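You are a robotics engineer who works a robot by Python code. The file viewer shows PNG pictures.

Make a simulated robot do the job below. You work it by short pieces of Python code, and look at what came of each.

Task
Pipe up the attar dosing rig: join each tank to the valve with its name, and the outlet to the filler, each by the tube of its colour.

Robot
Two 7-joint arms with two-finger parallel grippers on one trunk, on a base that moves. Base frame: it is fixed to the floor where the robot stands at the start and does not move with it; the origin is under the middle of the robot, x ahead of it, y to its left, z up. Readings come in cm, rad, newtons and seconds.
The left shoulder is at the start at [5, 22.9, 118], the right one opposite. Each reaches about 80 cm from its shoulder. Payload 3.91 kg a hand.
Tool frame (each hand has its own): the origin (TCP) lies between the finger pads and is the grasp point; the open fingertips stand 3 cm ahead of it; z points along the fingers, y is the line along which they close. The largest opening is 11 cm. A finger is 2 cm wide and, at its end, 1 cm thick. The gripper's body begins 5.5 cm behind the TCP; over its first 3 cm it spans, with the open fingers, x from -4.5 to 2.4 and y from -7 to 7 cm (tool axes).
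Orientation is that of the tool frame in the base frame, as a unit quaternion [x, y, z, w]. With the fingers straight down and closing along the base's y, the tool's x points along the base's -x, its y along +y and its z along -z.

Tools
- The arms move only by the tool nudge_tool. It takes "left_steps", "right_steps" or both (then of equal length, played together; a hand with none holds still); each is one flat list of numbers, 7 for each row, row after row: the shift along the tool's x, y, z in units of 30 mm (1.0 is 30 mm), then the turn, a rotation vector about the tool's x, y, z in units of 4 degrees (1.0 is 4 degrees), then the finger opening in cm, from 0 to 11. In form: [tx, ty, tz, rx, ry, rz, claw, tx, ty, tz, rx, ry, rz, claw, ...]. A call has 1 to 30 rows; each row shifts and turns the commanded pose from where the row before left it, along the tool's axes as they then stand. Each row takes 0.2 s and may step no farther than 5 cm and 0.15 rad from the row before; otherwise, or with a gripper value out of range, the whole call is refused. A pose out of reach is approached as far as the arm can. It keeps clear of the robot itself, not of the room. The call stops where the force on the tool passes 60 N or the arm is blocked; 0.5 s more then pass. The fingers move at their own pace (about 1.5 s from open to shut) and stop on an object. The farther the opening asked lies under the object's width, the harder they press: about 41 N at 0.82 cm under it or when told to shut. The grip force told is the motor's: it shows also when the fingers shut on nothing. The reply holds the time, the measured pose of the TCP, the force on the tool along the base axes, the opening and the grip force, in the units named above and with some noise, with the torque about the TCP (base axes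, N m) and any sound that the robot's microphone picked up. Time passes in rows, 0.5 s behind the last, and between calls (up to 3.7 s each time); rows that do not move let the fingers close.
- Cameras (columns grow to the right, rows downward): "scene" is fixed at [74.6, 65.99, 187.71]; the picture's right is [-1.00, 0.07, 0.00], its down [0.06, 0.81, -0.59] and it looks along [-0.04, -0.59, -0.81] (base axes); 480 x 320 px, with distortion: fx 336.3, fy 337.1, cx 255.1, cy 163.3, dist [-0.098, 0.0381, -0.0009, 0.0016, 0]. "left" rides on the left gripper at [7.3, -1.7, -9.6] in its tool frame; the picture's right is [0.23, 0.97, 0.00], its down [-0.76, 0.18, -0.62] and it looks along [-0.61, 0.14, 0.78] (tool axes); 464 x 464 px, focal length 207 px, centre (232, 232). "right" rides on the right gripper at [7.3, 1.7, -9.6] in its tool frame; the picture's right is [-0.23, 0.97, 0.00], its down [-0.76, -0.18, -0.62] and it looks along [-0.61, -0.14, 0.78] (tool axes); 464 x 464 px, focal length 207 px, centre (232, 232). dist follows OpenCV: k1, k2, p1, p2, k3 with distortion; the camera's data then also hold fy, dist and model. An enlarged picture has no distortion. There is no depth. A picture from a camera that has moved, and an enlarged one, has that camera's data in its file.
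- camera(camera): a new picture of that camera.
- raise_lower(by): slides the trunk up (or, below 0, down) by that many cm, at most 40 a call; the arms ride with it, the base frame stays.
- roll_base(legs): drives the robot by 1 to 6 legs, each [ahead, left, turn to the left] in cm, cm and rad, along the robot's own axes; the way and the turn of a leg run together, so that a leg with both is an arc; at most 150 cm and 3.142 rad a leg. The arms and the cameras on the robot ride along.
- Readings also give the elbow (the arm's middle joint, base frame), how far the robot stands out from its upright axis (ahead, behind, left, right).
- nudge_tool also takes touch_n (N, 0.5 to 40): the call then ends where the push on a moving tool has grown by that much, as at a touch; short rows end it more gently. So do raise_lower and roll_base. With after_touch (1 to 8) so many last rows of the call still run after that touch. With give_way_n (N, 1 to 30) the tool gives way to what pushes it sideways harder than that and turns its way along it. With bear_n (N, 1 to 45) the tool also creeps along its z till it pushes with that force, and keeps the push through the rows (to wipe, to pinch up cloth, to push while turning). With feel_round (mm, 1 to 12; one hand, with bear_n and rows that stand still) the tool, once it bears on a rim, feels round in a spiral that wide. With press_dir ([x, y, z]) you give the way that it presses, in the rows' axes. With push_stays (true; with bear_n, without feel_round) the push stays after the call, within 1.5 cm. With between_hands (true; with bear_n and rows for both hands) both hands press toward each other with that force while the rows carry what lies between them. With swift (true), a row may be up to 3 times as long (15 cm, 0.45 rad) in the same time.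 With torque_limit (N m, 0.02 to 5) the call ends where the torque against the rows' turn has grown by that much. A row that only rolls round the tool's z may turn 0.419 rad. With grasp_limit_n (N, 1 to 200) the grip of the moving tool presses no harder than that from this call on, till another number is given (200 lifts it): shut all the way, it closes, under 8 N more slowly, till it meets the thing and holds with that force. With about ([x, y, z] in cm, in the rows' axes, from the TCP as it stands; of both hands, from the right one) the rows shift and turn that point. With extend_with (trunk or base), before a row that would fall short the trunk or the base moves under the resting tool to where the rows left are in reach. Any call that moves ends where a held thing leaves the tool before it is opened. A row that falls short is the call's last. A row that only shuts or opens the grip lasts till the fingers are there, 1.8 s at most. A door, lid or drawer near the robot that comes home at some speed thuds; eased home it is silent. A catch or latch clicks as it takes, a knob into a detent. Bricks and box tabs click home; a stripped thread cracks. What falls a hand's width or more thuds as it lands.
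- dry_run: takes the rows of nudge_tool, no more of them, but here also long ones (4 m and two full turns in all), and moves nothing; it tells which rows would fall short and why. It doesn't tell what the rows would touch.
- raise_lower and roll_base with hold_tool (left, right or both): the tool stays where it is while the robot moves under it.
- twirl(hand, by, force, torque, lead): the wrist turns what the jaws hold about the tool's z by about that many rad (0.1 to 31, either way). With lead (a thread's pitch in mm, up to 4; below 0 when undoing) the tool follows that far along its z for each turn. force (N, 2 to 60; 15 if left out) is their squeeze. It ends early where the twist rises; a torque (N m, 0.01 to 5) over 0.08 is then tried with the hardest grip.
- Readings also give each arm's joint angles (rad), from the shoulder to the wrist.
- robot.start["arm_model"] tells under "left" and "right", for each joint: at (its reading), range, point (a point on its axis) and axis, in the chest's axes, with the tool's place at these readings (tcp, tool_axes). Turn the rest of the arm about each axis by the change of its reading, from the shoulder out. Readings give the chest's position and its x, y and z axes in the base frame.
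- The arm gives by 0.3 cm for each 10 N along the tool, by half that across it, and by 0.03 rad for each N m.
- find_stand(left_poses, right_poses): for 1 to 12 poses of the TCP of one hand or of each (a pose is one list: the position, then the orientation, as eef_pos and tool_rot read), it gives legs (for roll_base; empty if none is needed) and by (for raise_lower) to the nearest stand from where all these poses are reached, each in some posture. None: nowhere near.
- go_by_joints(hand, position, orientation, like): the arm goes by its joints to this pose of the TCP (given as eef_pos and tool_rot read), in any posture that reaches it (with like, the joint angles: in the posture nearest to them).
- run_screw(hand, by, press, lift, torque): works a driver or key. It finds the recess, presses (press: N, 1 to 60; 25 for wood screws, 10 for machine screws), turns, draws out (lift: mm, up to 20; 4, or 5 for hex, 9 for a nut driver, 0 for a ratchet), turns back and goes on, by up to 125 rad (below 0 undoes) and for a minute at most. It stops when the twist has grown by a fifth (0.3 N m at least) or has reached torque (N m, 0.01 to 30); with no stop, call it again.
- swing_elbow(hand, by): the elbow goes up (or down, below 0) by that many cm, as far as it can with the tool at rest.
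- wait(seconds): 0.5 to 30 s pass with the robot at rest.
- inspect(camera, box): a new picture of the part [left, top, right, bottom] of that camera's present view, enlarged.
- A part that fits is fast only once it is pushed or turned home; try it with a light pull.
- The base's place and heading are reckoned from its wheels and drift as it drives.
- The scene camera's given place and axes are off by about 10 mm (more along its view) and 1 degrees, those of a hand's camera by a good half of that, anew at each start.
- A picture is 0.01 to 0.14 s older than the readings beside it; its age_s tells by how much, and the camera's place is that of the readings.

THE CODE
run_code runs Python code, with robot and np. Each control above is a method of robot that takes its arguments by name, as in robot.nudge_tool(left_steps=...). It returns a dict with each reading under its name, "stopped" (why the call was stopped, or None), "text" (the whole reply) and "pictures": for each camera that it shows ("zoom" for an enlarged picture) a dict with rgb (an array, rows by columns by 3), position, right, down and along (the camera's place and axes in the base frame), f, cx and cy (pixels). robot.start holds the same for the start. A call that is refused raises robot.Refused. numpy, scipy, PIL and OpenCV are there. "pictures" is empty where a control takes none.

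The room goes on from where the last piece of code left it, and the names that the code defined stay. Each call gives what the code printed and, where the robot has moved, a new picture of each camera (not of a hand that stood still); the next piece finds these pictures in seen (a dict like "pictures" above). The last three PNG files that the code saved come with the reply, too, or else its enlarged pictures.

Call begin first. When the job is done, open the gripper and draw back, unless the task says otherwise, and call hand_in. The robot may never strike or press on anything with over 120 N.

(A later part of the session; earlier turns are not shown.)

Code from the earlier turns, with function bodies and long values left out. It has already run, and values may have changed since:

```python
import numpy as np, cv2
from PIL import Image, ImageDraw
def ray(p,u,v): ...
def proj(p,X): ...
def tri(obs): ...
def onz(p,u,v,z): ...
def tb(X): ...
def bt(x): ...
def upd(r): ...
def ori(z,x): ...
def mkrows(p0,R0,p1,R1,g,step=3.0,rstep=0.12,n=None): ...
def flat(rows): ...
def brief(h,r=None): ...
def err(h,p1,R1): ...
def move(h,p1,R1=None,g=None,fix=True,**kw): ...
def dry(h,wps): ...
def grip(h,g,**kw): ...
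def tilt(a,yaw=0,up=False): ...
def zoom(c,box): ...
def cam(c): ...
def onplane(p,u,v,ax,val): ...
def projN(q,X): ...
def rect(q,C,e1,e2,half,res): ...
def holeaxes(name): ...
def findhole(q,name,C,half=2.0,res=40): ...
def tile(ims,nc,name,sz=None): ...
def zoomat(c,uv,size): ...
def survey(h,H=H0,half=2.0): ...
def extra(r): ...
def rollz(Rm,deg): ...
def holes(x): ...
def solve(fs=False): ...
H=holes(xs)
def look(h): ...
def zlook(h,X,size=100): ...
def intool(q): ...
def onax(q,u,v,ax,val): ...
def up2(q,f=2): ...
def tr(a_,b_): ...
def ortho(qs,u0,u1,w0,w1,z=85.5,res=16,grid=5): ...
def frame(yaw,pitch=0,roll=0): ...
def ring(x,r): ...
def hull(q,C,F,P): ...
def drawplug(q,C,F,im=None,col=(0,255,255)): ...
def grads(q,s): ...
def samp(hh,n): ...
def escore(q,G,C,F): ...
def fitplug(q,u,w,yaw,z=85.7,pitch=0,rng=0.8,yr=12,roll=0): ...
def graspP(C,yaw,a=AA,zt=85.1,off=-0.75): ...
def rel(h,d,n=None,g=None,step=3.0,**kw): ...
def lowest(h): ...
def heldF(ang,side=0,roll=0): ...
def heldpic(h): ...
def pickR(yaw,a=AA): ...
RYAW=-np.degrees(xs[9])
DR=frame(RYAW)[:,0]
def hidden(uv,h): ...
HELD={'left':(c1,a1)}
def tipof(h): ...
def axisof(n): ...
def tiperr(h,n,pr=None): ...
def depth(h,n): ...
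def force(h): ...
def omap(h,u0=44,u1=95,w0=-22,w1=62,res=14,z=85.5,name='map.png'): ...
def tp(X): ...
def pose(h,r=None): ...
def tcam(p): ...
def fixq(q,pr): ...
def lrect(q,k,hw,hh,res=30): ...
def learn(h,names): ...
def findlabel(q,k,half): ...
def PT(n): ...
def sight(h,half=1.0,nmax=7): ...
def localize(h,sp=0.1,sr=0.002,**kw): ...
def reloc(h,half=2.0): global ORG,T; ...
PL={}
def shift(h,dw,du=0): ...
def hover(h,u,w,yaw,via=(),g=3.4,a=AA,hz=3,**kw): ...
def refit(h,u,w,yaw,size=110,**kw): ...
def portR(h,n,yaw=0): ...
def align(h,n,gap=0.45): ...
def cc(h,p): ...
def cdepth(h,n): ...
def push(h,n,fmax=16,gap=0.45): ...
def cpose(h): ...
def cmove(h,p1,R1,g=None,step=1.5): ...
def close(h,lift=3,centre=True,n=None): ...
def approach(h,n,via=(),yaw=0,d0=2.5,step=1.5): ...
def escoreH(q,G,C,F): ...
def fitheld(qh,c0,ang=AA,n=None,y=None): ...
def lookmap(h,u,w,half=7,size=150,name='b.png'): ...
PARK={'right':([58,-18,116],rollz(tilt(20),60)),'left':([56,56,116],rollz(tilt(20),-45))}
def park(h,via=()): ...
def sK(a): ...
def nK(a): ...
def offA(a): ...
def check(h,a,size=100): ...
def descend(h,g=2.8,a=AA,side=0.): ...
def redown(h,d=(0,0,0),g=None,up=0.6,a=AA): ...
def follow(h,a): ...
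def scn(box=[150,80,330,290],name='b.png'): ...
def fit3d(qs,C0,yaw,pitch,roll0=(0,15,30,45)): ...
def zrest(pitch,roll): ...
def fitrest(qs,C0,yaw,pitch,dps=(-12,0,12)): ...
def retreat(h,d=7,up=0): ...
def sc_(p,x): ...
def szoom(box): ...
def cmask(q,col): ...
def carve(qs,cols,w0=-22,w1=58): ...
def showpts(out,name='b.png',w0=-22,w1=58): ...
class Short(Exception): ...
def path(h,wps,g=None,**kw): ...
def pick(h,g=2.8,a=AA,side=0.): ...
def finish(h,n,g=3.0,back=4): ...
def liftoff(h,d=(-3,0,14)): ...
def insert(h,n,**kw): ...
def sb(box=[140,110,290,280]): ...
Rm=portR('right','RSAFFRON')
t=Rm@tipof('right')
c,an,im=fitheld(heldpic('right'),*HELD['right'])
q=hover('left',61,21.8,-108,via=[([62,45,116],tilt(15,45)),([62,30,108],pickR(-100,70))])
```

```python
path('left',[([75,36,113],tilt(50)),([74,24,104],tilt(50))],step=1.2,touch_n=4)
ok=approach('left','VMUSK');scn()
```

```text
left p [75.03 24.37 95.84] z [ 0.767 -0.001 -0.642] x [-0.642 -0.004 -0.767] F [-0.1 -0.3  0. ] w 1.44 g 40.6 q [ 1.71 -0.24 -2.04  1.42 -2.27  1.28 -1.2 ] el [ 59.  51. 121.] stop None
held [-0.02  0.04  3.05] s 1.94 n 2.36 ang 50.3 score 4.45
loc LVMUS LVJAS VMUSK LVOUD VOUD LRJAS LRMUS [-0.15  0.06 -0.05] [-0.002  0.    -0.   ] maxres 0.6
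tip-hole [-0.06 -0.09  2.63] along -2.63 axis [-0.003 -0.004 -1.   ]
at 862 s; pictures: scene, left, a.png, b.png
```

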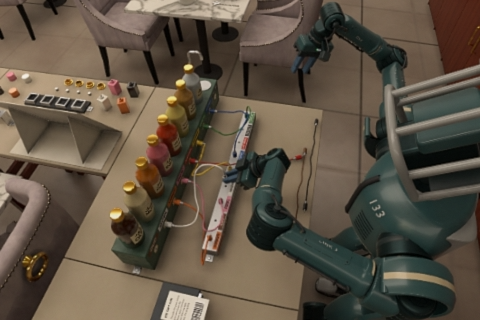

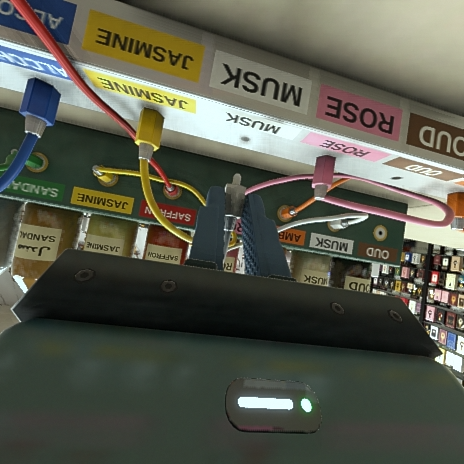

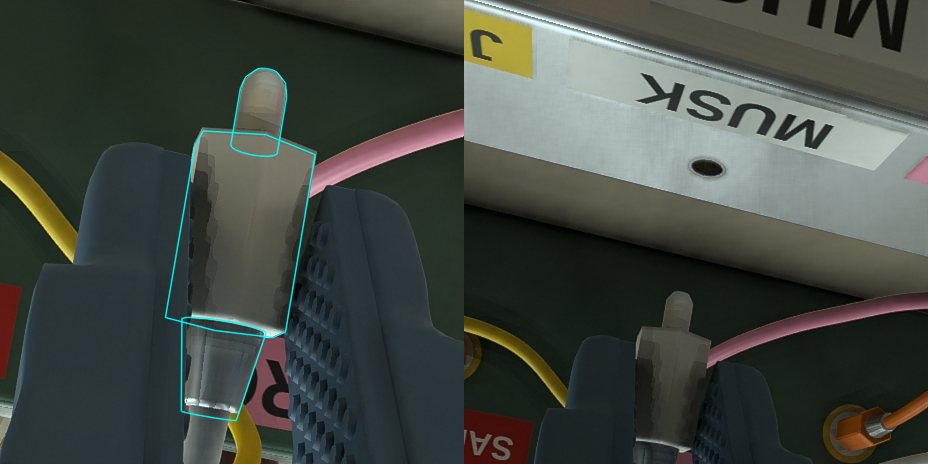

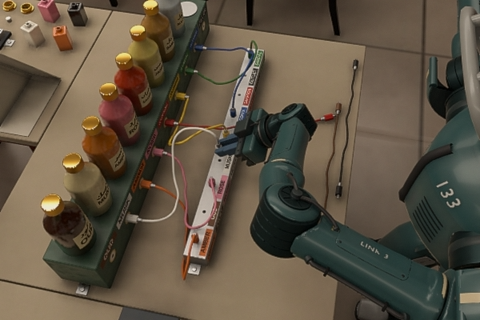

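```python
if insert('left','VMUSK'):
    Image.open('a.png').save('c.png')
    retreat('left',6)
    path('left',[([64,30,112],tilt(20))],touch_n=3)
    path('left',[([64,40,112],tilt(22))],g=11)
    shift('left',7);reloc('left')
    PARK['left']=([56,86,118],rollz(tilt(20),-45));park('left')
    q=hover('right',52.5,41.5,90,via=[([58,30,112],rollz(tilt(10),90))])
    scn()
```

```text
loc LVMUS VMUSK LVOUD VOUD LRSAF LRJAS LRMUS [-0.15 -0.05 -0.01] [-0.002 -0.    -0.   ] maxres 0.4
tip-hole [0.09 0.09 0.47] along -0.47 axis [-0.004 -0.005 -1.   ]
  >> heard: snap
push 0.10/-1/1 0.44/-1/0 0.29/3/2 0.39/4/0 0.62/5/1 0.50/7/2 0.53/9/2 0.67/10/3 0.77/11/1 1.02/9/2 1.03/9/2 1.04/12/1 1.13/16/0 snap True F [ 0.1  0.1 16.3]
pull 1.23/-3 1.01/-2 1.00/-1 1.05/3
  >> stops so far: 1 | stopped in leg 1: the robot was blocked (the scanner: something stands in the base's way); the commanded pose is now the measured one
stopped in leg 1: the robot was blocked (the scanner: something stands in the base's way); the commanded pose is now the measured one
loc LVOUD LVAMB LVROS LVMUS LVJAS LVALC LRMUS LROUD ROUD LRJAS [-0.16 -0.09 -0.  ] [-0.001  0.     0.001] maxres 0.2
chest now [ 24.   37.5 117.8]
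  >> stops so far: 1
  >> stops so far: 1
right p [52.15 38.39 92.58] z [-0.007  0.643 -0.766] x [-0.001  0.766  0.643] F [-0.1 -0.5  0.5] w 3.44 g 0.0 q [ 1.47  0.67 -1.89  2.33 -2.03  0.66  0.21] el [ 54.  -3. 114.] stop None
plug [52.37 41.36 85.7 ] yaw 91.0 roll 25 score 3.09
at 899 s; pictures: scene, right, left, c.png, a.png, b.png
```

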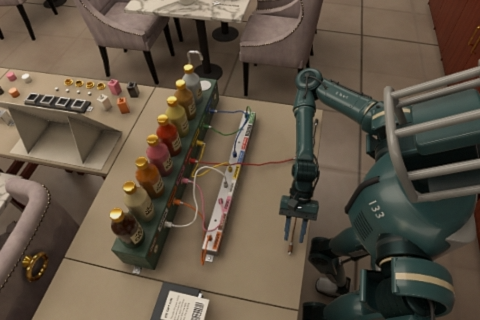

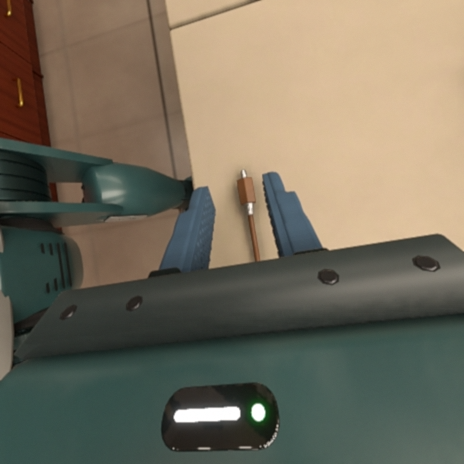

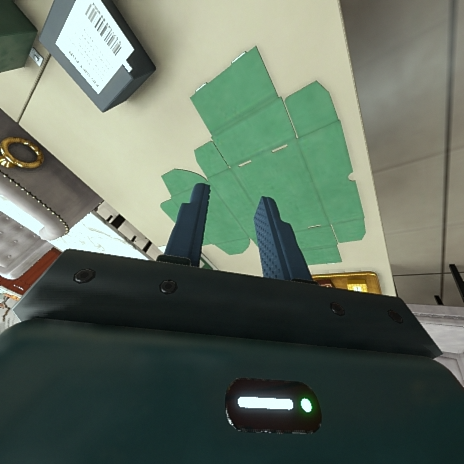

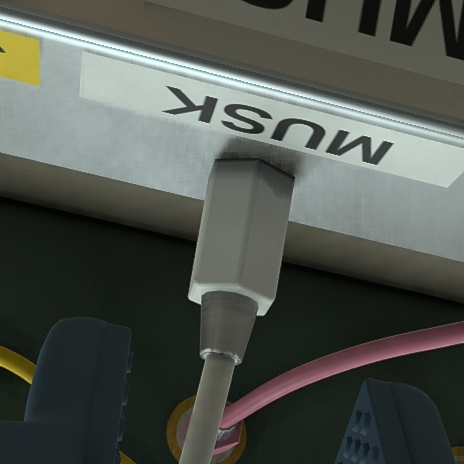

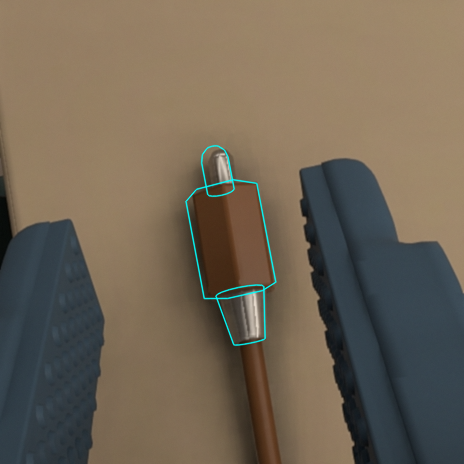

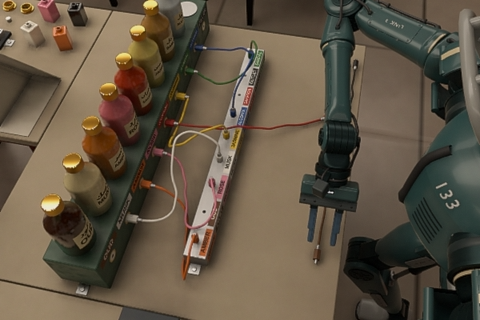

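```python
def extra(r):
    ls=[l for l in r['text'].split('\n') if not any(l.startswith(k) for k in ('left_','right_','clock','trunk travel','robot x','stands out','chest ','left joints allow','right joints allow','stops so far'))]
    ls=[l[:60] if 'force on the tool changed' in l else l for l in ls]
    if ls: print('  >>',' | '.join(ls))
for a_ in (50,45):
    Rm=pickR(RYAW,a_);t=Rm@((sK(a_)-offA(a_)+2.1)*heldF(a_)[:,0]+(nK(a_)-.62)*np.array([-np.cos(np.radians(a_)),0,np.sin(np.radians(a_))]))
    print(a_,dry('right',[([60,50,103],pickR(70)),([80,52,102],Rm),(H['ROUD']-2*DR-t,Rm),(H['ROUD']+2*DR-t,Rm)]))
```

```text
50 right hand would fall short: row 11 (row 11: joint 2 at its end (1 is at the shoulder); short by 2.2 cm and 0.0 rad; no clear posture reaches the last pose from here; it does with the base 10.0 cm ahead and 0.0 to the left; it does with the tool turned by [0.175, -0.436, 0.244] rad about the base axes; with extend_with the robot looks for a place from which the rows are in reach)
45 right hand would fall short: row 11 (row 11: joint 2 at its end (1 is at the shoulder); short by 1.1 cm and 0.0 rad; the last pose is in reach with the trunk moved by -10.0 cm; with extend_with the robot looks for a place from which the rows are in reach)
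at 899 s; pictures: scene
```

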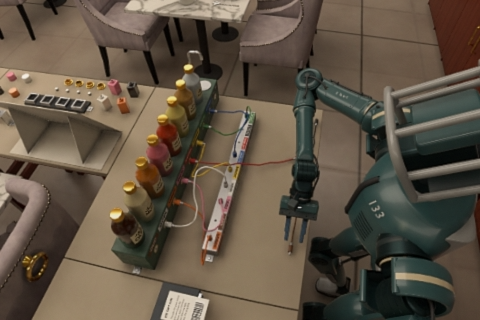

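```python
path('right',[([54,34,104],pickR(90))]);PARK['right']=([58,-4,118],rollz(tilt(20),60));park('right',via=[([58,15,112],rollz(tilt(10),90))])
p,Rm=graspP([52.4,41.4,85.7],90)
via=[([62,62,112],tilt(10,90)),([60,52,108],pickR(0,75)),([54,42,100],pickR(85,60))]
print(dry('left',via+[(p+[0,0,5],Rm),(p,Rm)]))
p2,Rm2=graspP([52.3,1.3,85.7],-90)
print(dry('left',[([62,45,116],tilt(15,45)),([55,15,106],pickR(-90,70)),(p2+[0,0,5],Rm2),(p2,Rm2)]))
```

```text
left hand would fall short: row 17, 18 (row 17: the arm would meet the robot's body; short by 5.7 cm and 0.157 rad; another posture of the arm reaches the last pose; with extend_with the robot looks for a place from which the rows are in reach)
left hand would fall short: row 14, 15 (row 14: joint 2 at its end (1 is at the shoulder); short by 2.1 cm and 0.035 rad; no clear posture reaches the last pose from here; it does with the base -7.1 cm ahead and -7.1 to the left; it does with the tool turned by [-0.209, -0.087, 0.122] rad about the base axes; with extend_with the robot looks for a place from which the rows are in reach)
at 904 s; pictures: scene, right
```

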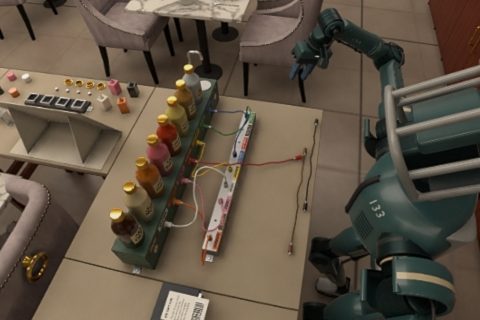

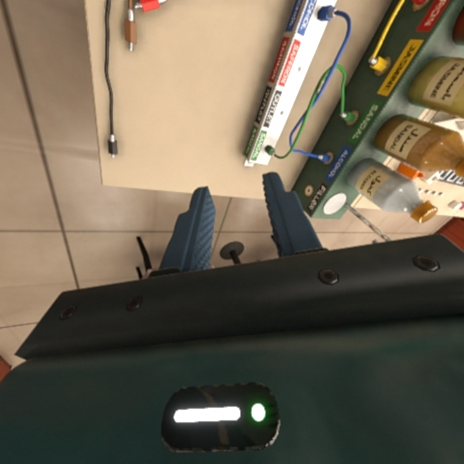

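```python
path('left',[([64,52,112],tilt(22))],g=11)
shift('left',-18);reloc('left')
PARK['right']=([58,-22,118],rollz(tilt(20),60));PARK['left']=([56,66,118],rollz(tilt(20),-45))
q=hover('left',54.3,4.7,-150,via=[([60,16,110],tilt(0,30))])
```

```text
None
loc LVROS LVOUD LVMUS LVAMB LVJAS LVALC LVSAF VSAFF LRMUS LROUD ROUD LRSAN [-0.11 -0.19  0.03] [-0.001 -0.     0.   ] maxres 0.2
chest now [ 24.1  19.3 118. ]
left p [57.16  6.33 92.61] z [-0.557 -0.32  -0.767] x [-0.666 -0.379  0.642] F [-0.1  0.2 -0.2] w 3.39 g 0.1 q [ 1.27  0.01 -1.55  1.34 -1.18  1.35 -1.38] el [ 58.  41. 109.] stop None
plug [54.67  4.86 85.7 ] yaw -152.8 roll -10 score 4.17
at 912 s; pictures: scene, right, left, a.png
```

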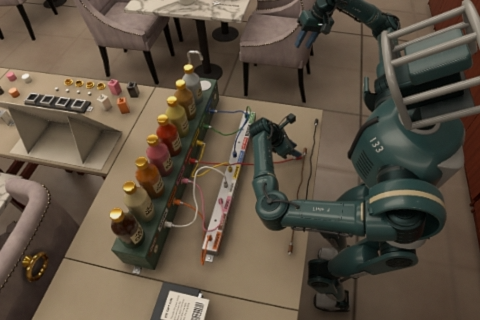

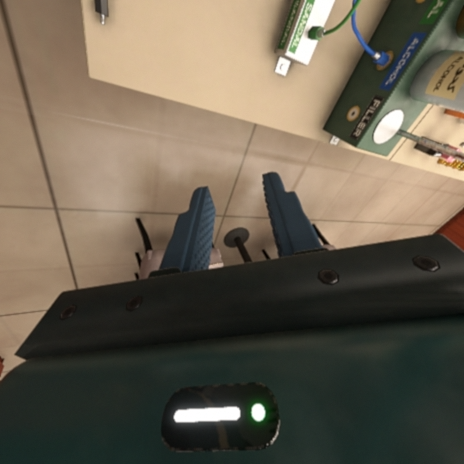

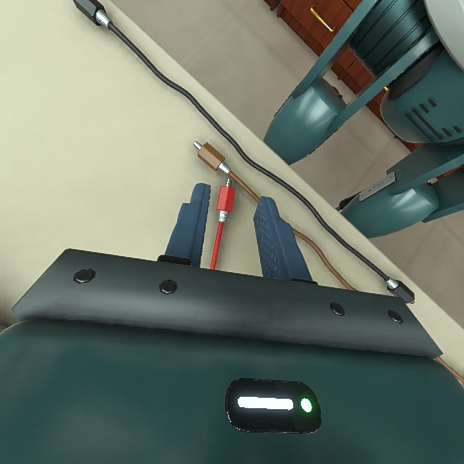

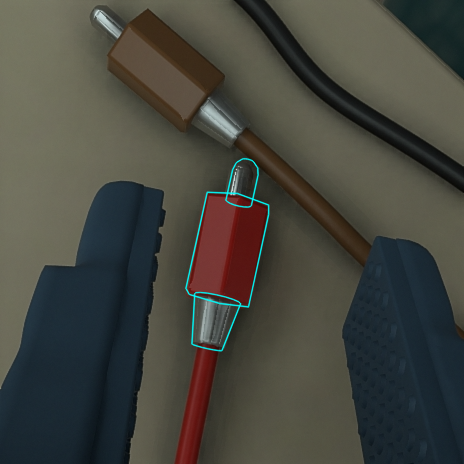

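```python
if pick('left',2.5):
    path('left',[([59,8,98],pickR(-150)),([65,12,107],tilt(15,10)),([70,12,112],tilt(50))],step=1.2,rstep=0.08,touch_n=5);i1=sb([160,70,310,220])
    path('left',[([68,4.6,110],tilt(50)),([67,4.6,97],tilt(50))],step=1.0,touch_n=4);i2=sb([160,70,310,220]);brief('left')
    tile([i1,i2],2,'b.png')
```

```text
plug [54.75  4.8  85.7 ] yaw -151.2 roll 3 score 4.19
  >> stopped in row 17 (left hand): the force on the tool changed
lowest [55.42  5.08 84.92] F [ 0.9 -0.1  0.4]
plug [54.71  4.81 85.7 ] yaw -151.1 roll 2 score 3.99
in tool [0.08 0.11 2.93] [ 0.765 -0.002  0.643] ds -0.00
left p [56.35  5.74 90.77] z [-0.565 -0.312 -0.764] x [-0.67  -0.367  0.645] F [-1.1 -0.2  1.1] w 1.46 g 41.3 q [ 1.24 -0.01 -1.57  1.32 -1.2   1.34 -1.41] el [ 58.  40. 108.] stop None
held [-0.06  0.05  3.03] s 1.90 n 2.36 ang 50.0 score 3.65
  >> stopped in row 7 (left hand): the held thing left the tool; the commanded pose is now the measured one
left p [58.53  7.6  97.11] z [-0.561 -0.322 -0.763] x [-0.662 -0.378  0.647] F [ 0.2 -0.6 -0.4] w 0.0 g 31.9 q [ 1.34  0.04 -1.48  1.37 -1.13  1.43 -1.36] el [ 59.  42. 111.] stop stopped in row 7 (left hand): the held thing left the tool; the commanded pose is now the measured one
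Traceback (most recent call last):
  File "code100", line 3, in <module>
    path('left',[([59,8,98],pickR(-150)),([65,12,107],tilt(15,10)),([70,12,112],tilt(50))],step=1.2,rstep=0.08,touch_n=5);i1=sb([160,70,310,220])
    ~~~~^^^^^^^^^^^^^^^^^^^^^^^^^^^^^^^^^^^^^^^^^^^^^^^^^^^^^^^^^^^^^^^^^^^^^^^^^^^^^^^^^^^^^^^^^^^^^^^^^^^^^^^^^^^^^^^^^
  File "code81", line 11, in path
    if r['stopped'] or 'out of reach' in r['text']: brief(h);raise Short(r['stopped'] or 'fell short')
                                                             ^^^^^^^^^^^^^^^^^^^^^^^^^^^^^^^^^^^^^^^^^
Short: stopped in row 7 (left hand): the held thing left the tool; the commanded pose is now the measured one
at 923 s; pictures: scene, left, a.png, c.png
```

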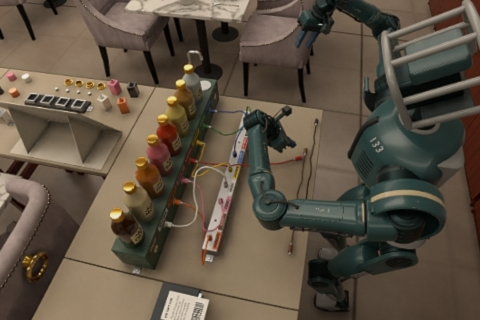

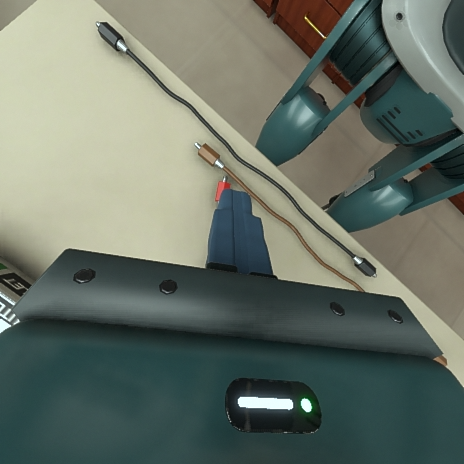

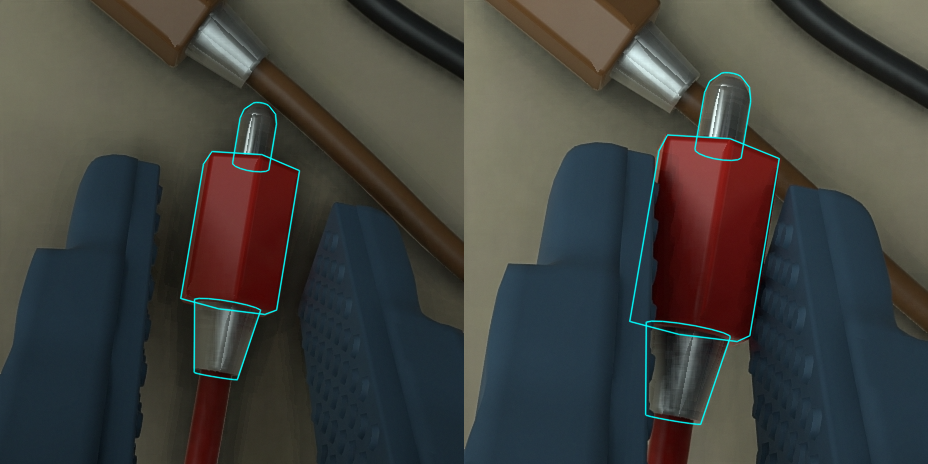

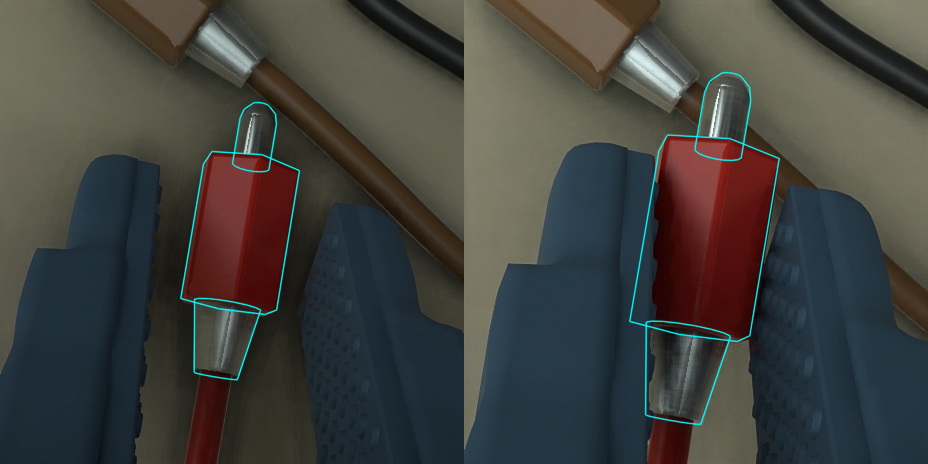

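```python
grip('left',3.6)
q=lookmap('left',54.7,5,half=6,size=110)
refit('left',54.7,4.9,-151,size=90,rng=1.1,yr=18)
```

```text
plug [54.74  5.19 85.7 ] yaw -150.7 roll 1 score 4.38
at 924 s; pictures: scene, left, b.png, a.png
```

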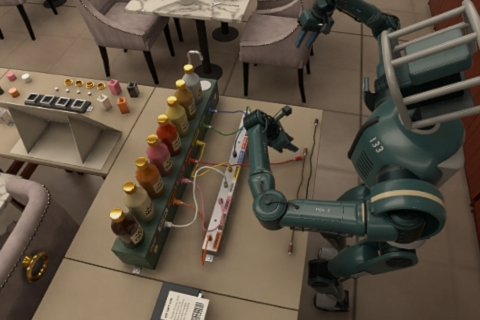

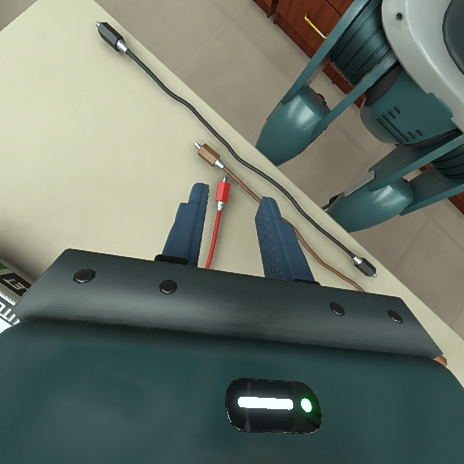

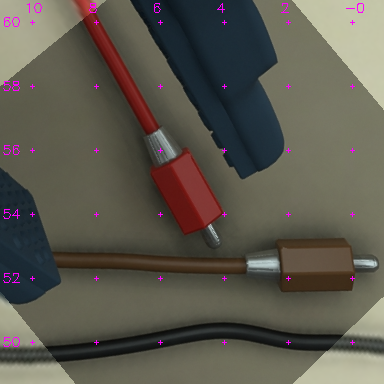

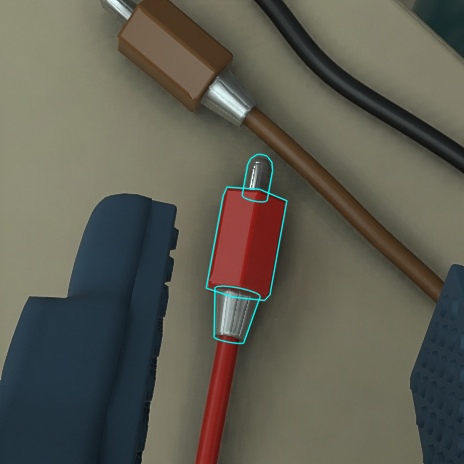

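```python
q=hover('left',54.74,5.19,-150.7,a=56)
if pick('left',2.5,a=56):
    r=rel('left',[2.5,1.5,4],step=0.6);brief('left')
    c,an,im=fitheld(heldpic('left'),*HELD['left']);Image.fromarray(im).save('b.png')
```

```text
left p [57.15  6.4  92.84] z [-0.484 -0.271 -0.832] x [-0.725 -0.408  0.555] F [0.2 0.8 0. ] w 3.37 g 0.1 q [ 1.32  0.   -1.57  1.39 -1.25  1.35 -1.31] el [ 59.  41. 111.] stop None
plug [54.63  5.26 85.7 ] yaw -152.3 roll -12 score 4.57
plug [54.71  5.24 85.7 ] yaw -150.9 roll 3 score 4.46
  >> stopped in row 17 (left hand): the force on the tool changed
lowest [55.58  5.49 84.85] F [-0.1  0.5  0.2]
plug [54.73  5.1  85.7 ] yaw -150.7 roll 1 score 4.43
in tool [0.25 0.06 2.88] [ 0.826 -0.008  0.564] ds 0.06
left p [56.18  6.17 91.04] z [-0.491 -0.273 -0.827] x [-0.726 -0.397  0.562] F [0.  0.  0.5] w 1.45 g 41.2 q [ 1.28 -0.01 -1.59  1.39 -1.28  1.32 -1.33] el [ 58.  41. 109.] stop None
held [0.25 0.03 3.16] s 1.99 n 2.47 ang 55.7 score 3.85
left p [58.83  7.75 94.95] z [-0.491 -0.273 -0.827] x [-0.726 -0.397  0.562] F [-0.6 -0.3  0.1] w 1.45 g 40.9 q [ 1.35  0.03 -1.53  1.37 -1.22  1.41 -1.36] el [ 59.  41. 111.] stop None
held [0.25 0.04 3.16] s 1.99 n 2.47 ang 55.7 score 4.09
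at 934 s; pictures: scene, left, a.png, c.png, b.png
```

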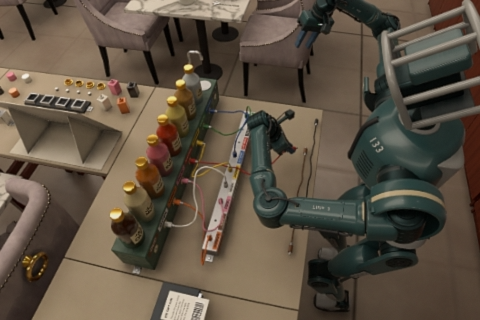

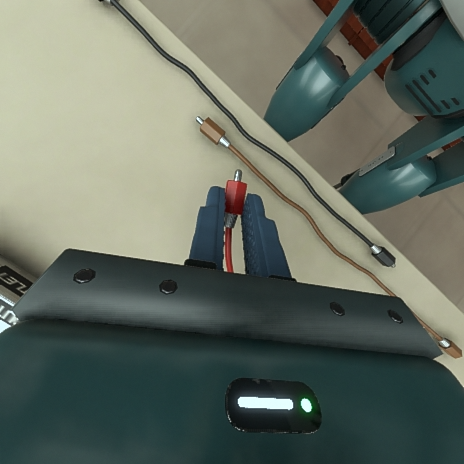

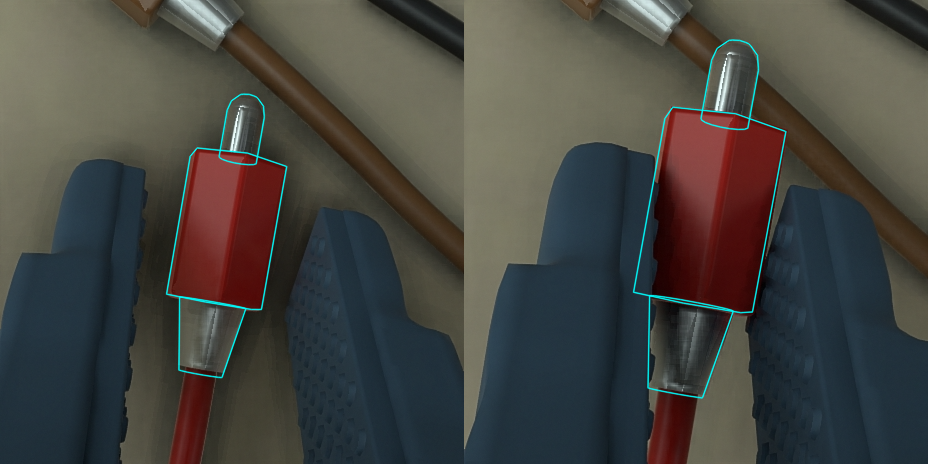

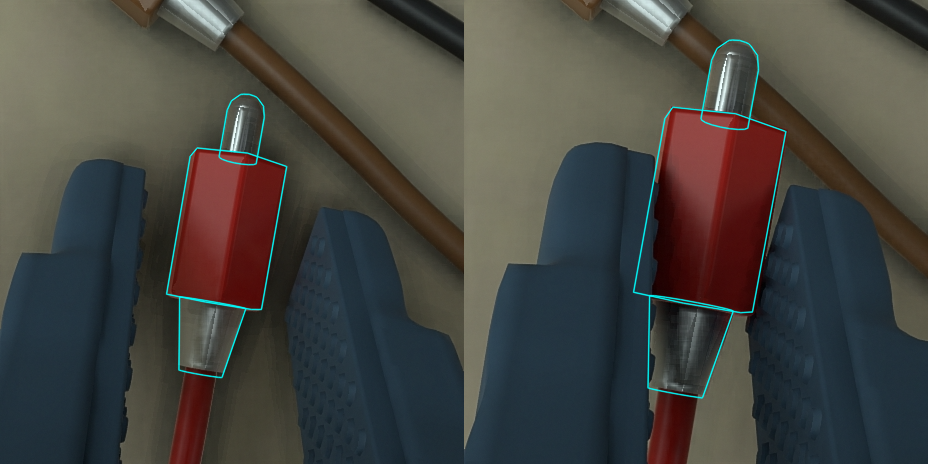

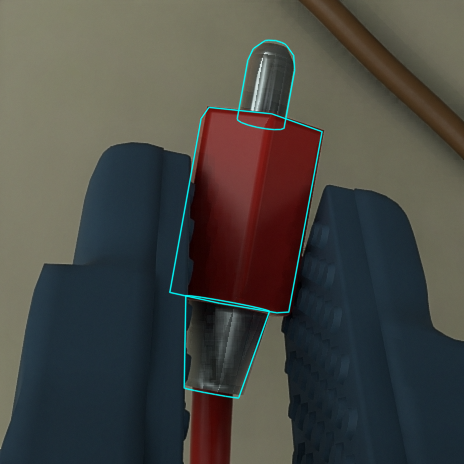

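```python
path('left',[([61,9,100],tilt(0,28)),([65,12,107],tilt(28,15)),([70,12,112],tilt(55.7))],step=1.2,rstep=0.08,touch_n=5);i1=sb([160,70,310,220])
path('left',[([68,4.6,110],tilt(55.7)),([68,4.6,96],tilt(55.7))],step=1.0,touch_n=4);i2=sb([160,70,310,220]);brief('left')
tile([i1,i2],2,'b.png')
```

```text
left p [67.98  4.62 96.13] z [ 0.828  0.    -0.561] x [-0.561 -0.005 -0.828] F [-0.3  0.3 -0.4] w 1.45 g 40.8 q [ 1.68 -0.33 -2.02  1.58 -2.38  1.51 -1.02] el [ 58.  31. 121.] stop None
at 952 s; pictures: scene, left, b.png
```

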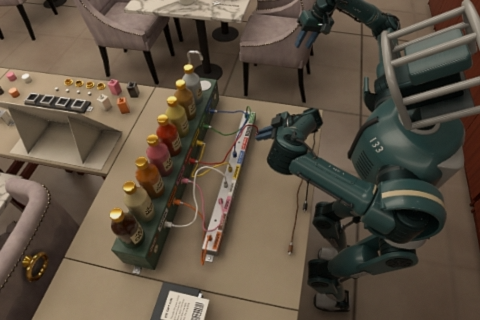

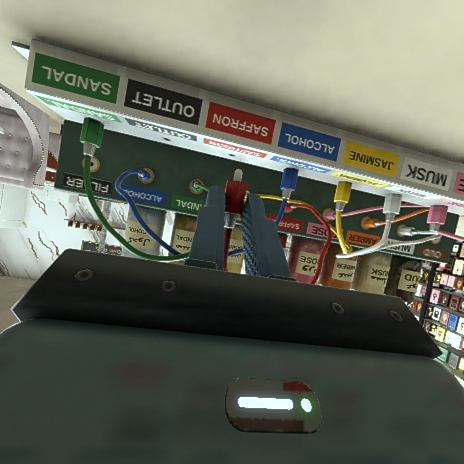

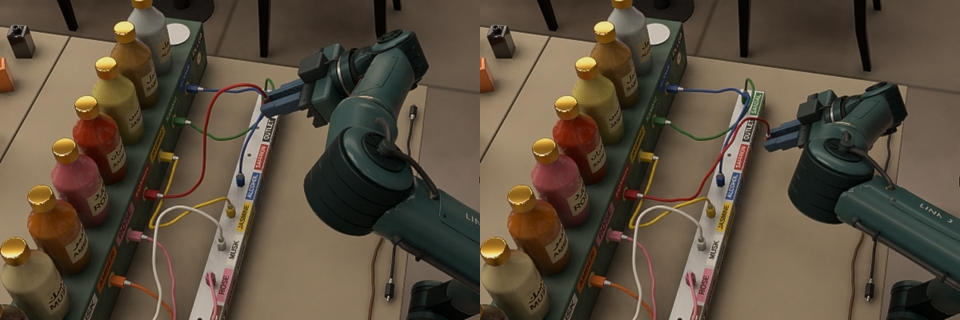

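```python
def approach(h,n,via=(),yaw=0,d0=2.5,step=1.2,above=3):
    Rm=portR(h,n,yaw);D=axisof(n);t=Rm@tipof(h)
    wp=list(via)+([(H[n]-d0*D-t+[0,0,above],Rm)] if above else [])+[(H[n]-d0*D-t,Rm)]
    d=dry(h,wp+[(H[n]+1.5*D-t,Rm)])
    if 'every row is in' not in d: print(d);return False
    r=path(h,wp,step=step,rstep=0.08,touch_n=5);brief(h)
    old=HELD[h];c,an,im=fitheld(heldpic(h),*old)
    if np.linalg.norm(c-old[0])>0.2: print('PLUG MOVED?')
    e=tiperr(h,n)
    q=zlook(h,H[n]-D*1.5,130);tile([im,q['rgb']],2,'a.png');PL[h+'e']=e
    return True
ok=approach('left','VSAFFRON',above=0,step=0.6);scn([160,70,310,220])
```

```text
left p [74.71  4.64 95.67] z [ 0.826 -0.002 -0.563] x [-0.563  0.002 -0.826] F [-0.2 -0.4 -0.1] w 1.45 g 41.0 q [ 1.66 -0.31 -2.05  1.37 -2.39  1.34 -1.15] el [ 58.  32. 120.] stop None
held [0.26 0.04 3.16] s 2.00 n 2.47 ang 55.7 score 5.13
loc LVSAF LVOUT VSAFF VOUTL LRSAN LRALC LRSAF [-0.19  0.12  0.07] [-0.     0.001  0.   ] maxres 0.9
tip-hole [-0.2   0.12  2.49] along -2.49 axis [-0.  0. -1.]
at 956 s; pictures: scene, left, a.png, b.png
```

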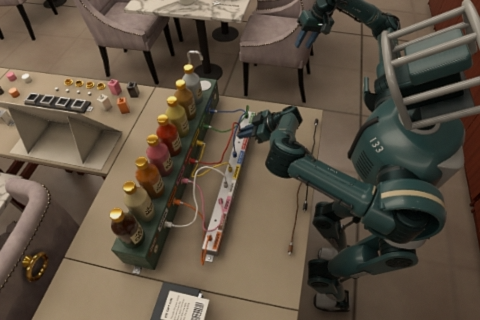

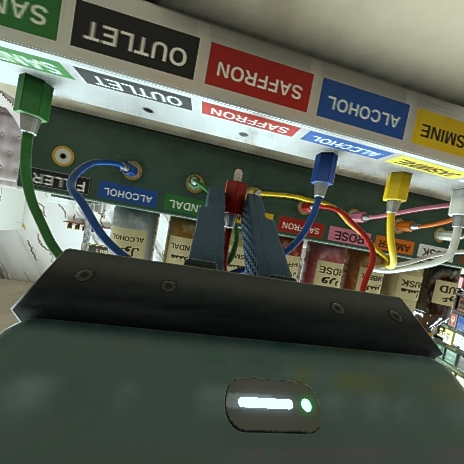

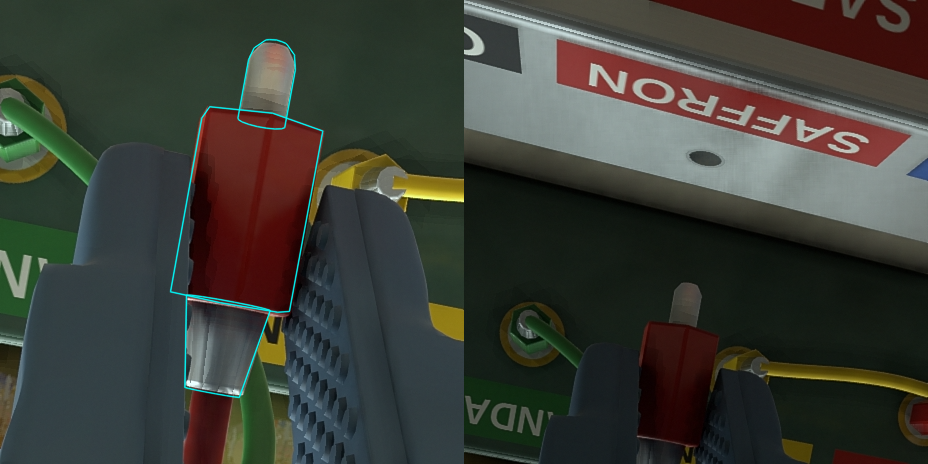

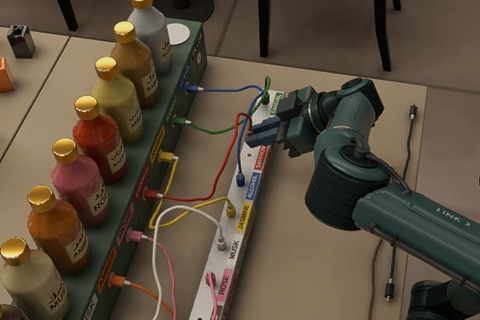

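```python
if insert('left','VSAFFRON'):
    r=rel('left',[-5,0,1],step=0.5,touch_n=3)
    path('left',[([64,14,108],tilt(20)),([64,22,118],tilt(-10))],touch_n=3);grip('left',11)
    omap('left',res=12)
    scn()
```

```text
loc LVSAF LVOUT VSAFF VOUTL LRSAN LRALC LRSAF [-0.18  0.16 -0.04] [-0.     0.001 -0.   ] maxres 0.5
tip-hole [ 0.13 -0.11  0.55] along -0.55 axis [ 0.001  0.    -1.   ]
  >> heard: snap
push 0.15/0/0 0.21/4/0 0.37/5/2 0.47/5/2 0.48/6/2 0.49/7/2 0.72/9/3 0.79/10/4 0.82/13/3 0.98/9/4 1.07/11/4 1.01/14/3 1.06/17/2 snap True F [ 1.1 -1.4 17.2]
pull 1.06/-2 1.03/-1 1.14/1 1.07/3 1.12/4
at 987 s; pictures: scene, left, a.png, map.png, b.png
```

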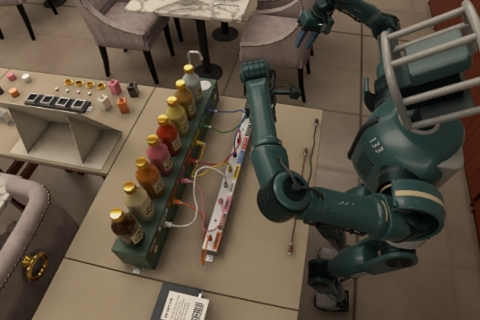

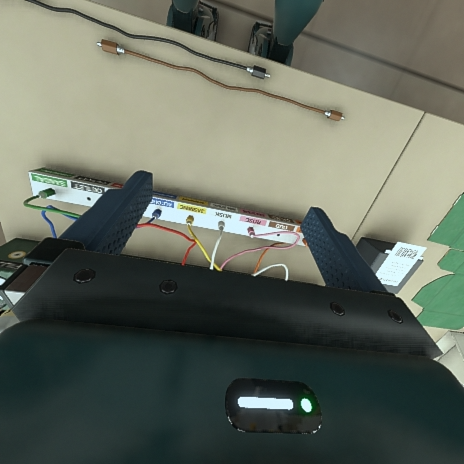

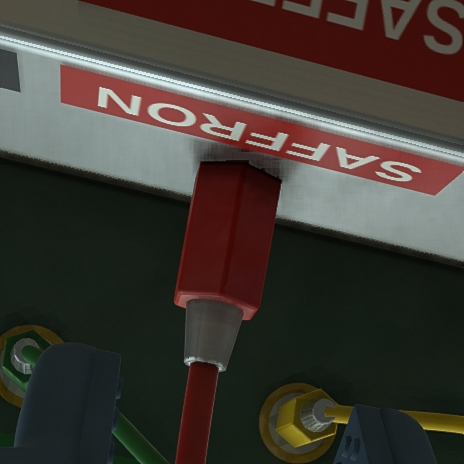

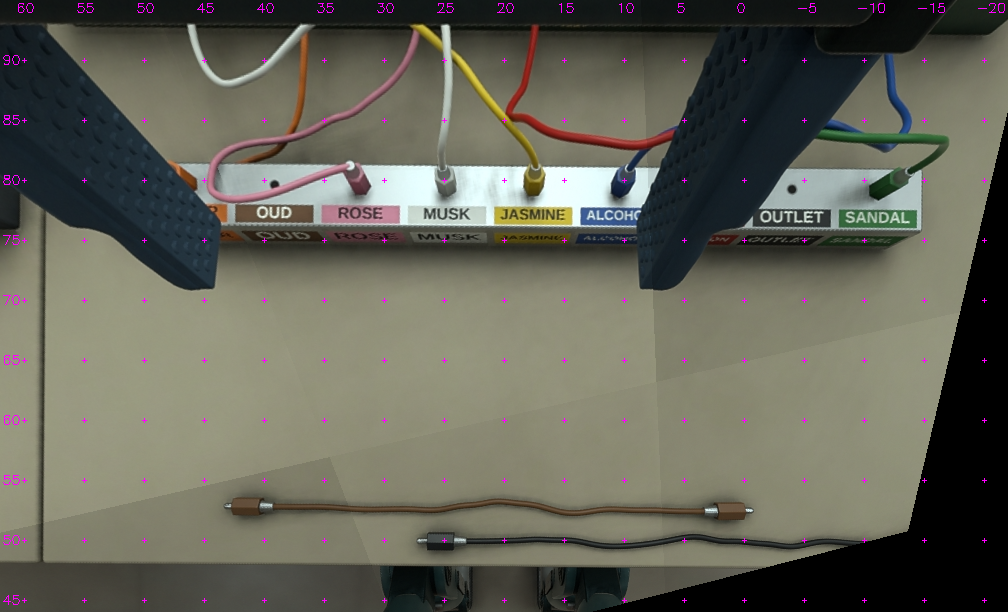

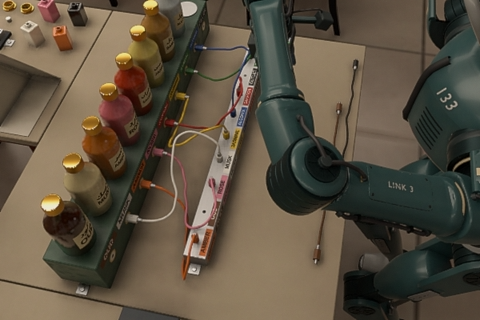

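```python
q=hover('left',52.4,1.3,-90,a=53,via=[([56,14,110],tilt(10,60))])
if pick('left',2.4,a=53):
    path('left',[([55,5,95],pickR(-95,53)),([60,9,101],pickR(-90,60)),([68,18,109],pickR(-70,65)),([74,34,114],pickR(-30,60)),([82,49,106],pickR(0,53))],step=1.2,rstep=0.08,touch_n=6);brief('left')
    ok=approach('left','ROUD',d0=2.0);scn([120,150,330,300])
```

```text
left p [52.55  4.46 92.38] z [ 0.002 -0.594 -0.805] x [-0.005 -0.805  0.594] F [-0.2  0.   1.1] w 3.34 g 0.0 q [ 1.74 -0.   -2.06  1.97 -2.06  0.5   0.7 ] el [ 60.  41. 122.] stop None
plug [52.37  1.21 85.7 ] yaw -91.2 roll -12 score 3.11
plug [52.38  1.3  85.7 ] yaw -91.5 roll -16 score 3.33
  >> stopped in row 15 (left hand): the force on the tool changed
lowest [52.17  1.96 85.28] F [0.5 0.1 0.8]
plug [52.21  1.23 85.7 ] yaw -91.1 roll -10 score 3.42
in tool [-0.17 -0.06  3.16] [ 0.793 -0.004  0.61 ] ds -0.09
at 996 s; pictures: scene, left, a.png
```

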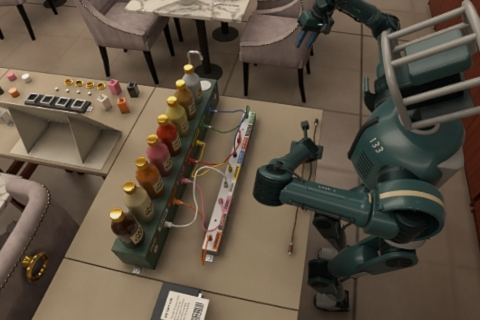

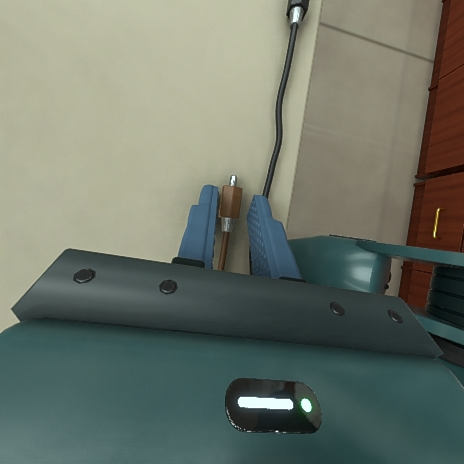

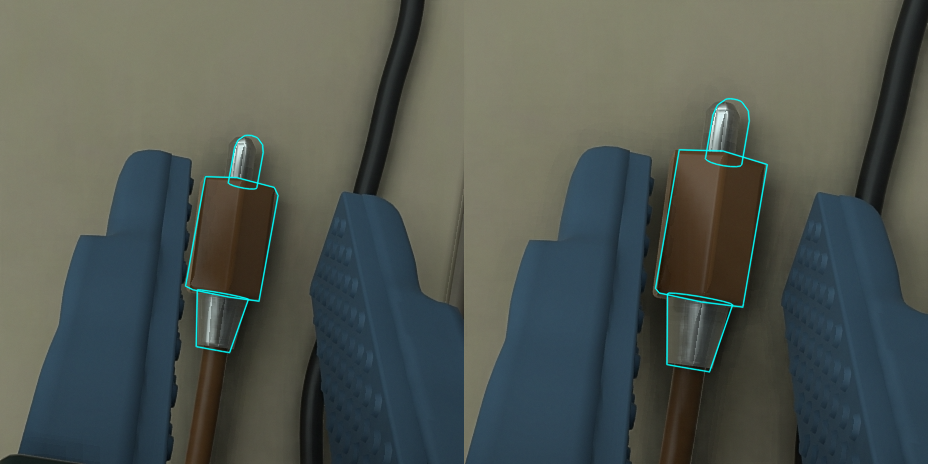

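```python
ok=redown('left',[0.3,0,0],g=2.05,a=53)
if ok: close('left')
```

```text
>> stopped in row 9 (left hand): the force on the tool changed 
lowest [52.61  1.98 84.95] F [ 0.4 -0.8 -0.4]
plug [52.34  1.27 85.7 ] yaw -92.3 roll -16 score 3.35
in tool [0.02 0.26 2.89] [0.793 0.016 0.608] ds -0.09
left p [52.25  3.05 90.98] z [-0.014 -0.609 -0.793] x [-0.016 -0.793  0.61 ] F [ 0.1 -0.2 -0.6] w 1.44 g 41.1 q [ 1.68 -0.03 -2.06  1.92 -2.08  0.48  0.67] el [ 60.  40. 121.] stop None
held [-0.02  0.06  3.03] s 1.83 n 2.42 ang 52.5 score 3.74
at 1002 s; pictures: scene, left, a.png
```

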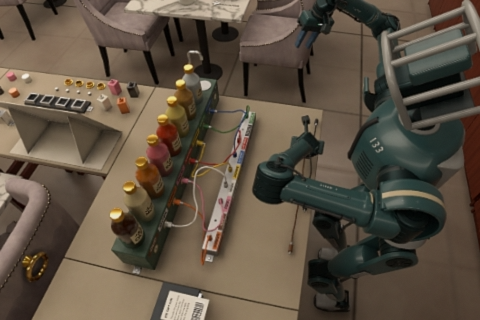

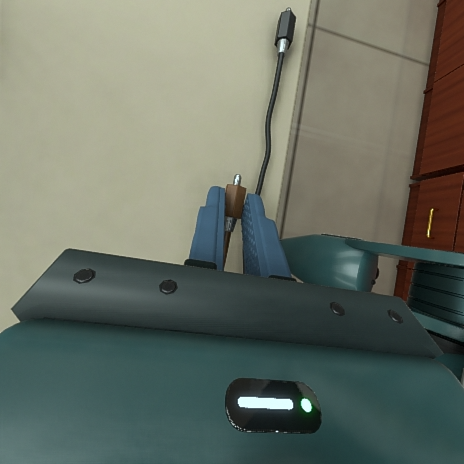

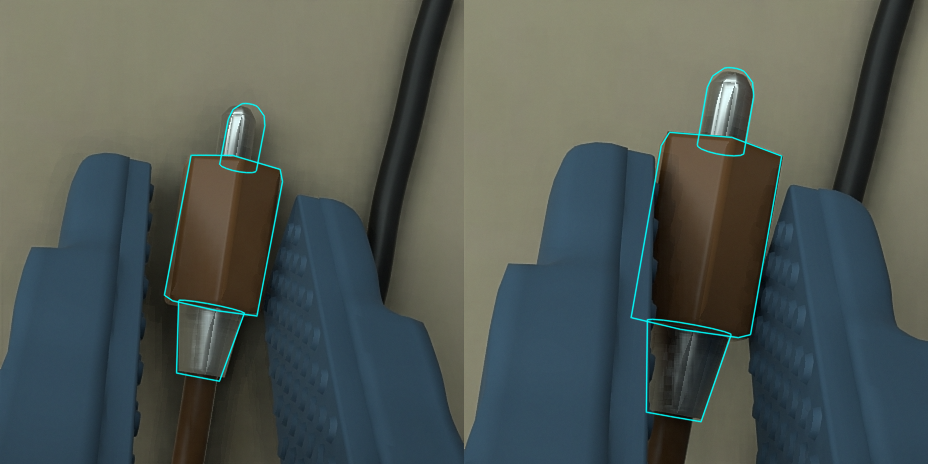

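```python
path('left',[([55,5.5,95],pickR(-88,53)),([60,10,101],pickR(-75,53)),([67,19,108],pickR(-55,53)),([73,34,113],pickR(-20,53)),([81,49,106],pickR(0,53))],step=1.2,rstep=0.08,touch_n=6);brief('left')
ok=approach('left','ROUD',d0=2.0);scn([120,150,330,300])
```

```text
left p [ 81.28  48.98 106.07] z [ 0.605 -0.002 -0.796] x [ 0.796 -0.008  0.605] F [-0.2  1.6  0. ] w 1.44 g 40.7 q [ 2.08  0.96 -2.14  1.79 -1.84  0.93  0.94] el [ 46.  67. 127.] stop None
left p [86.18 51.32 93.74] z [ 0.605 -0.006 -0.796] x [ 0.796 -0.002  0.605] F [ 0.1  0.3 -0.1] w 1.44 g 41.2 q [ 1.72  0.85 -2.11  1.49 -1.98  0.66  0.92] el [ 50.  65. 121.] stop None
held [-0.02  0.06  3.03] s 1.83 n 2.42 ang 52.5 score 3.12
loc LROUD ROUD LRMUS [-0.04  0.15  0.03] [-0. -0.  0.] maxres 0.3
tip-hole [-2.25  0.05  0.1 ] along -2.25 axis [ 1.    -0.006 -0.005]
at 1035 s; pictures: scene, left, a.png, b.png
```

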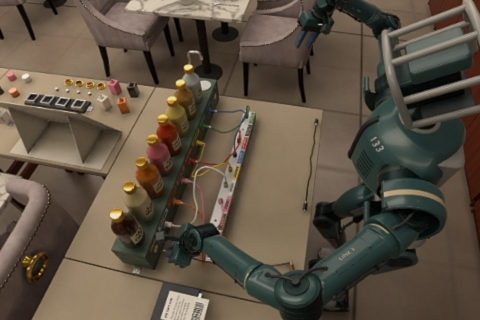

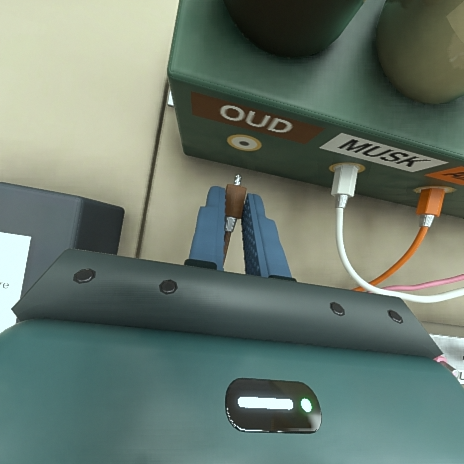

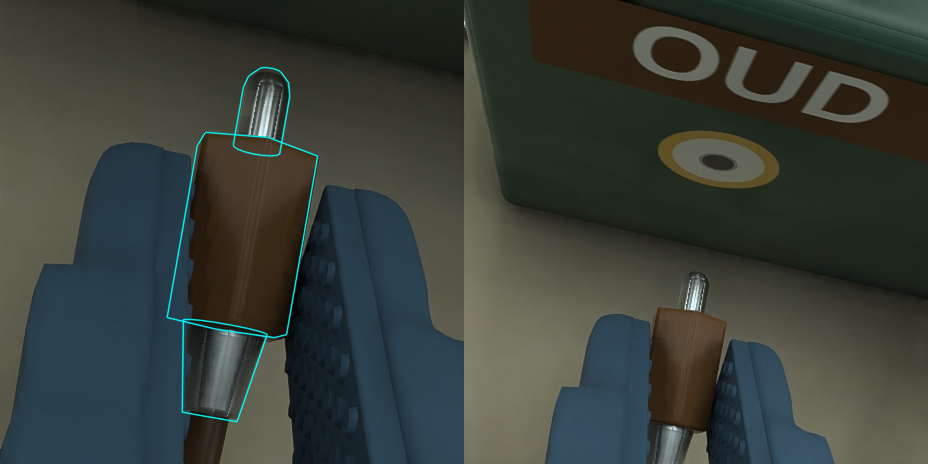

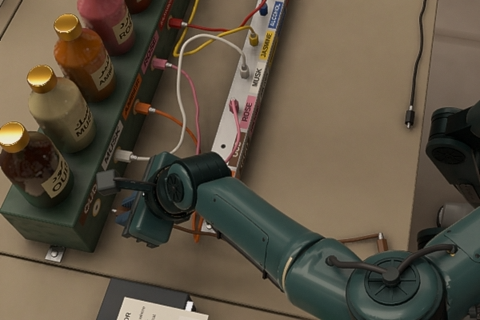

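```python
if insert('left','ROUD'):
    liftoff('left')
    path('left',[([72,50,114],pickR(0,60)),([64,46,116],rollz(tilt(10),-90)),([64,38,116],tilt(-8))],g=11);brief('left')
    omap('left',res=14,w0=5,w1=65)
    scn([120,150,330,300])
```

```text
loc LROUD ROUD LRMUS [-0.1   0.11  0.06] [-0.     0.     0.001] maxres 0.5
tip-hole [-0.44  0.03  0.03] along -0.44 axis [ 1.    -0.007 -0.003]
  >> heard: snap
push 0.12/0/1 0.27/0/0 0.29/2/1 0.39/3/2 0.45/6/1 0.60/6/2 0.55/7/2 0.55/11/1 0.94/10/1 0.98/10/1 1.08/11/1 1.14/14/1 1.14/18/1 snap True F [-18.2   0.6   1. ]
pull 1.08/-0 1.09/2 1.01/3
left p [ 63.94  37.83 115.99] z [-0.14   0.005 -0.99 ] x [-0.99 -0.    0.14] F [-0.2  0.1  0. ] w 10.96 g 0.1 q [ 2.06  0.75 -1.68  1.79 -1.05  1.79 -2.08] el [ 50.  62. 129.] stop None
at 1064 s; pictures: scene, left, a.png, map.png, b.png
```

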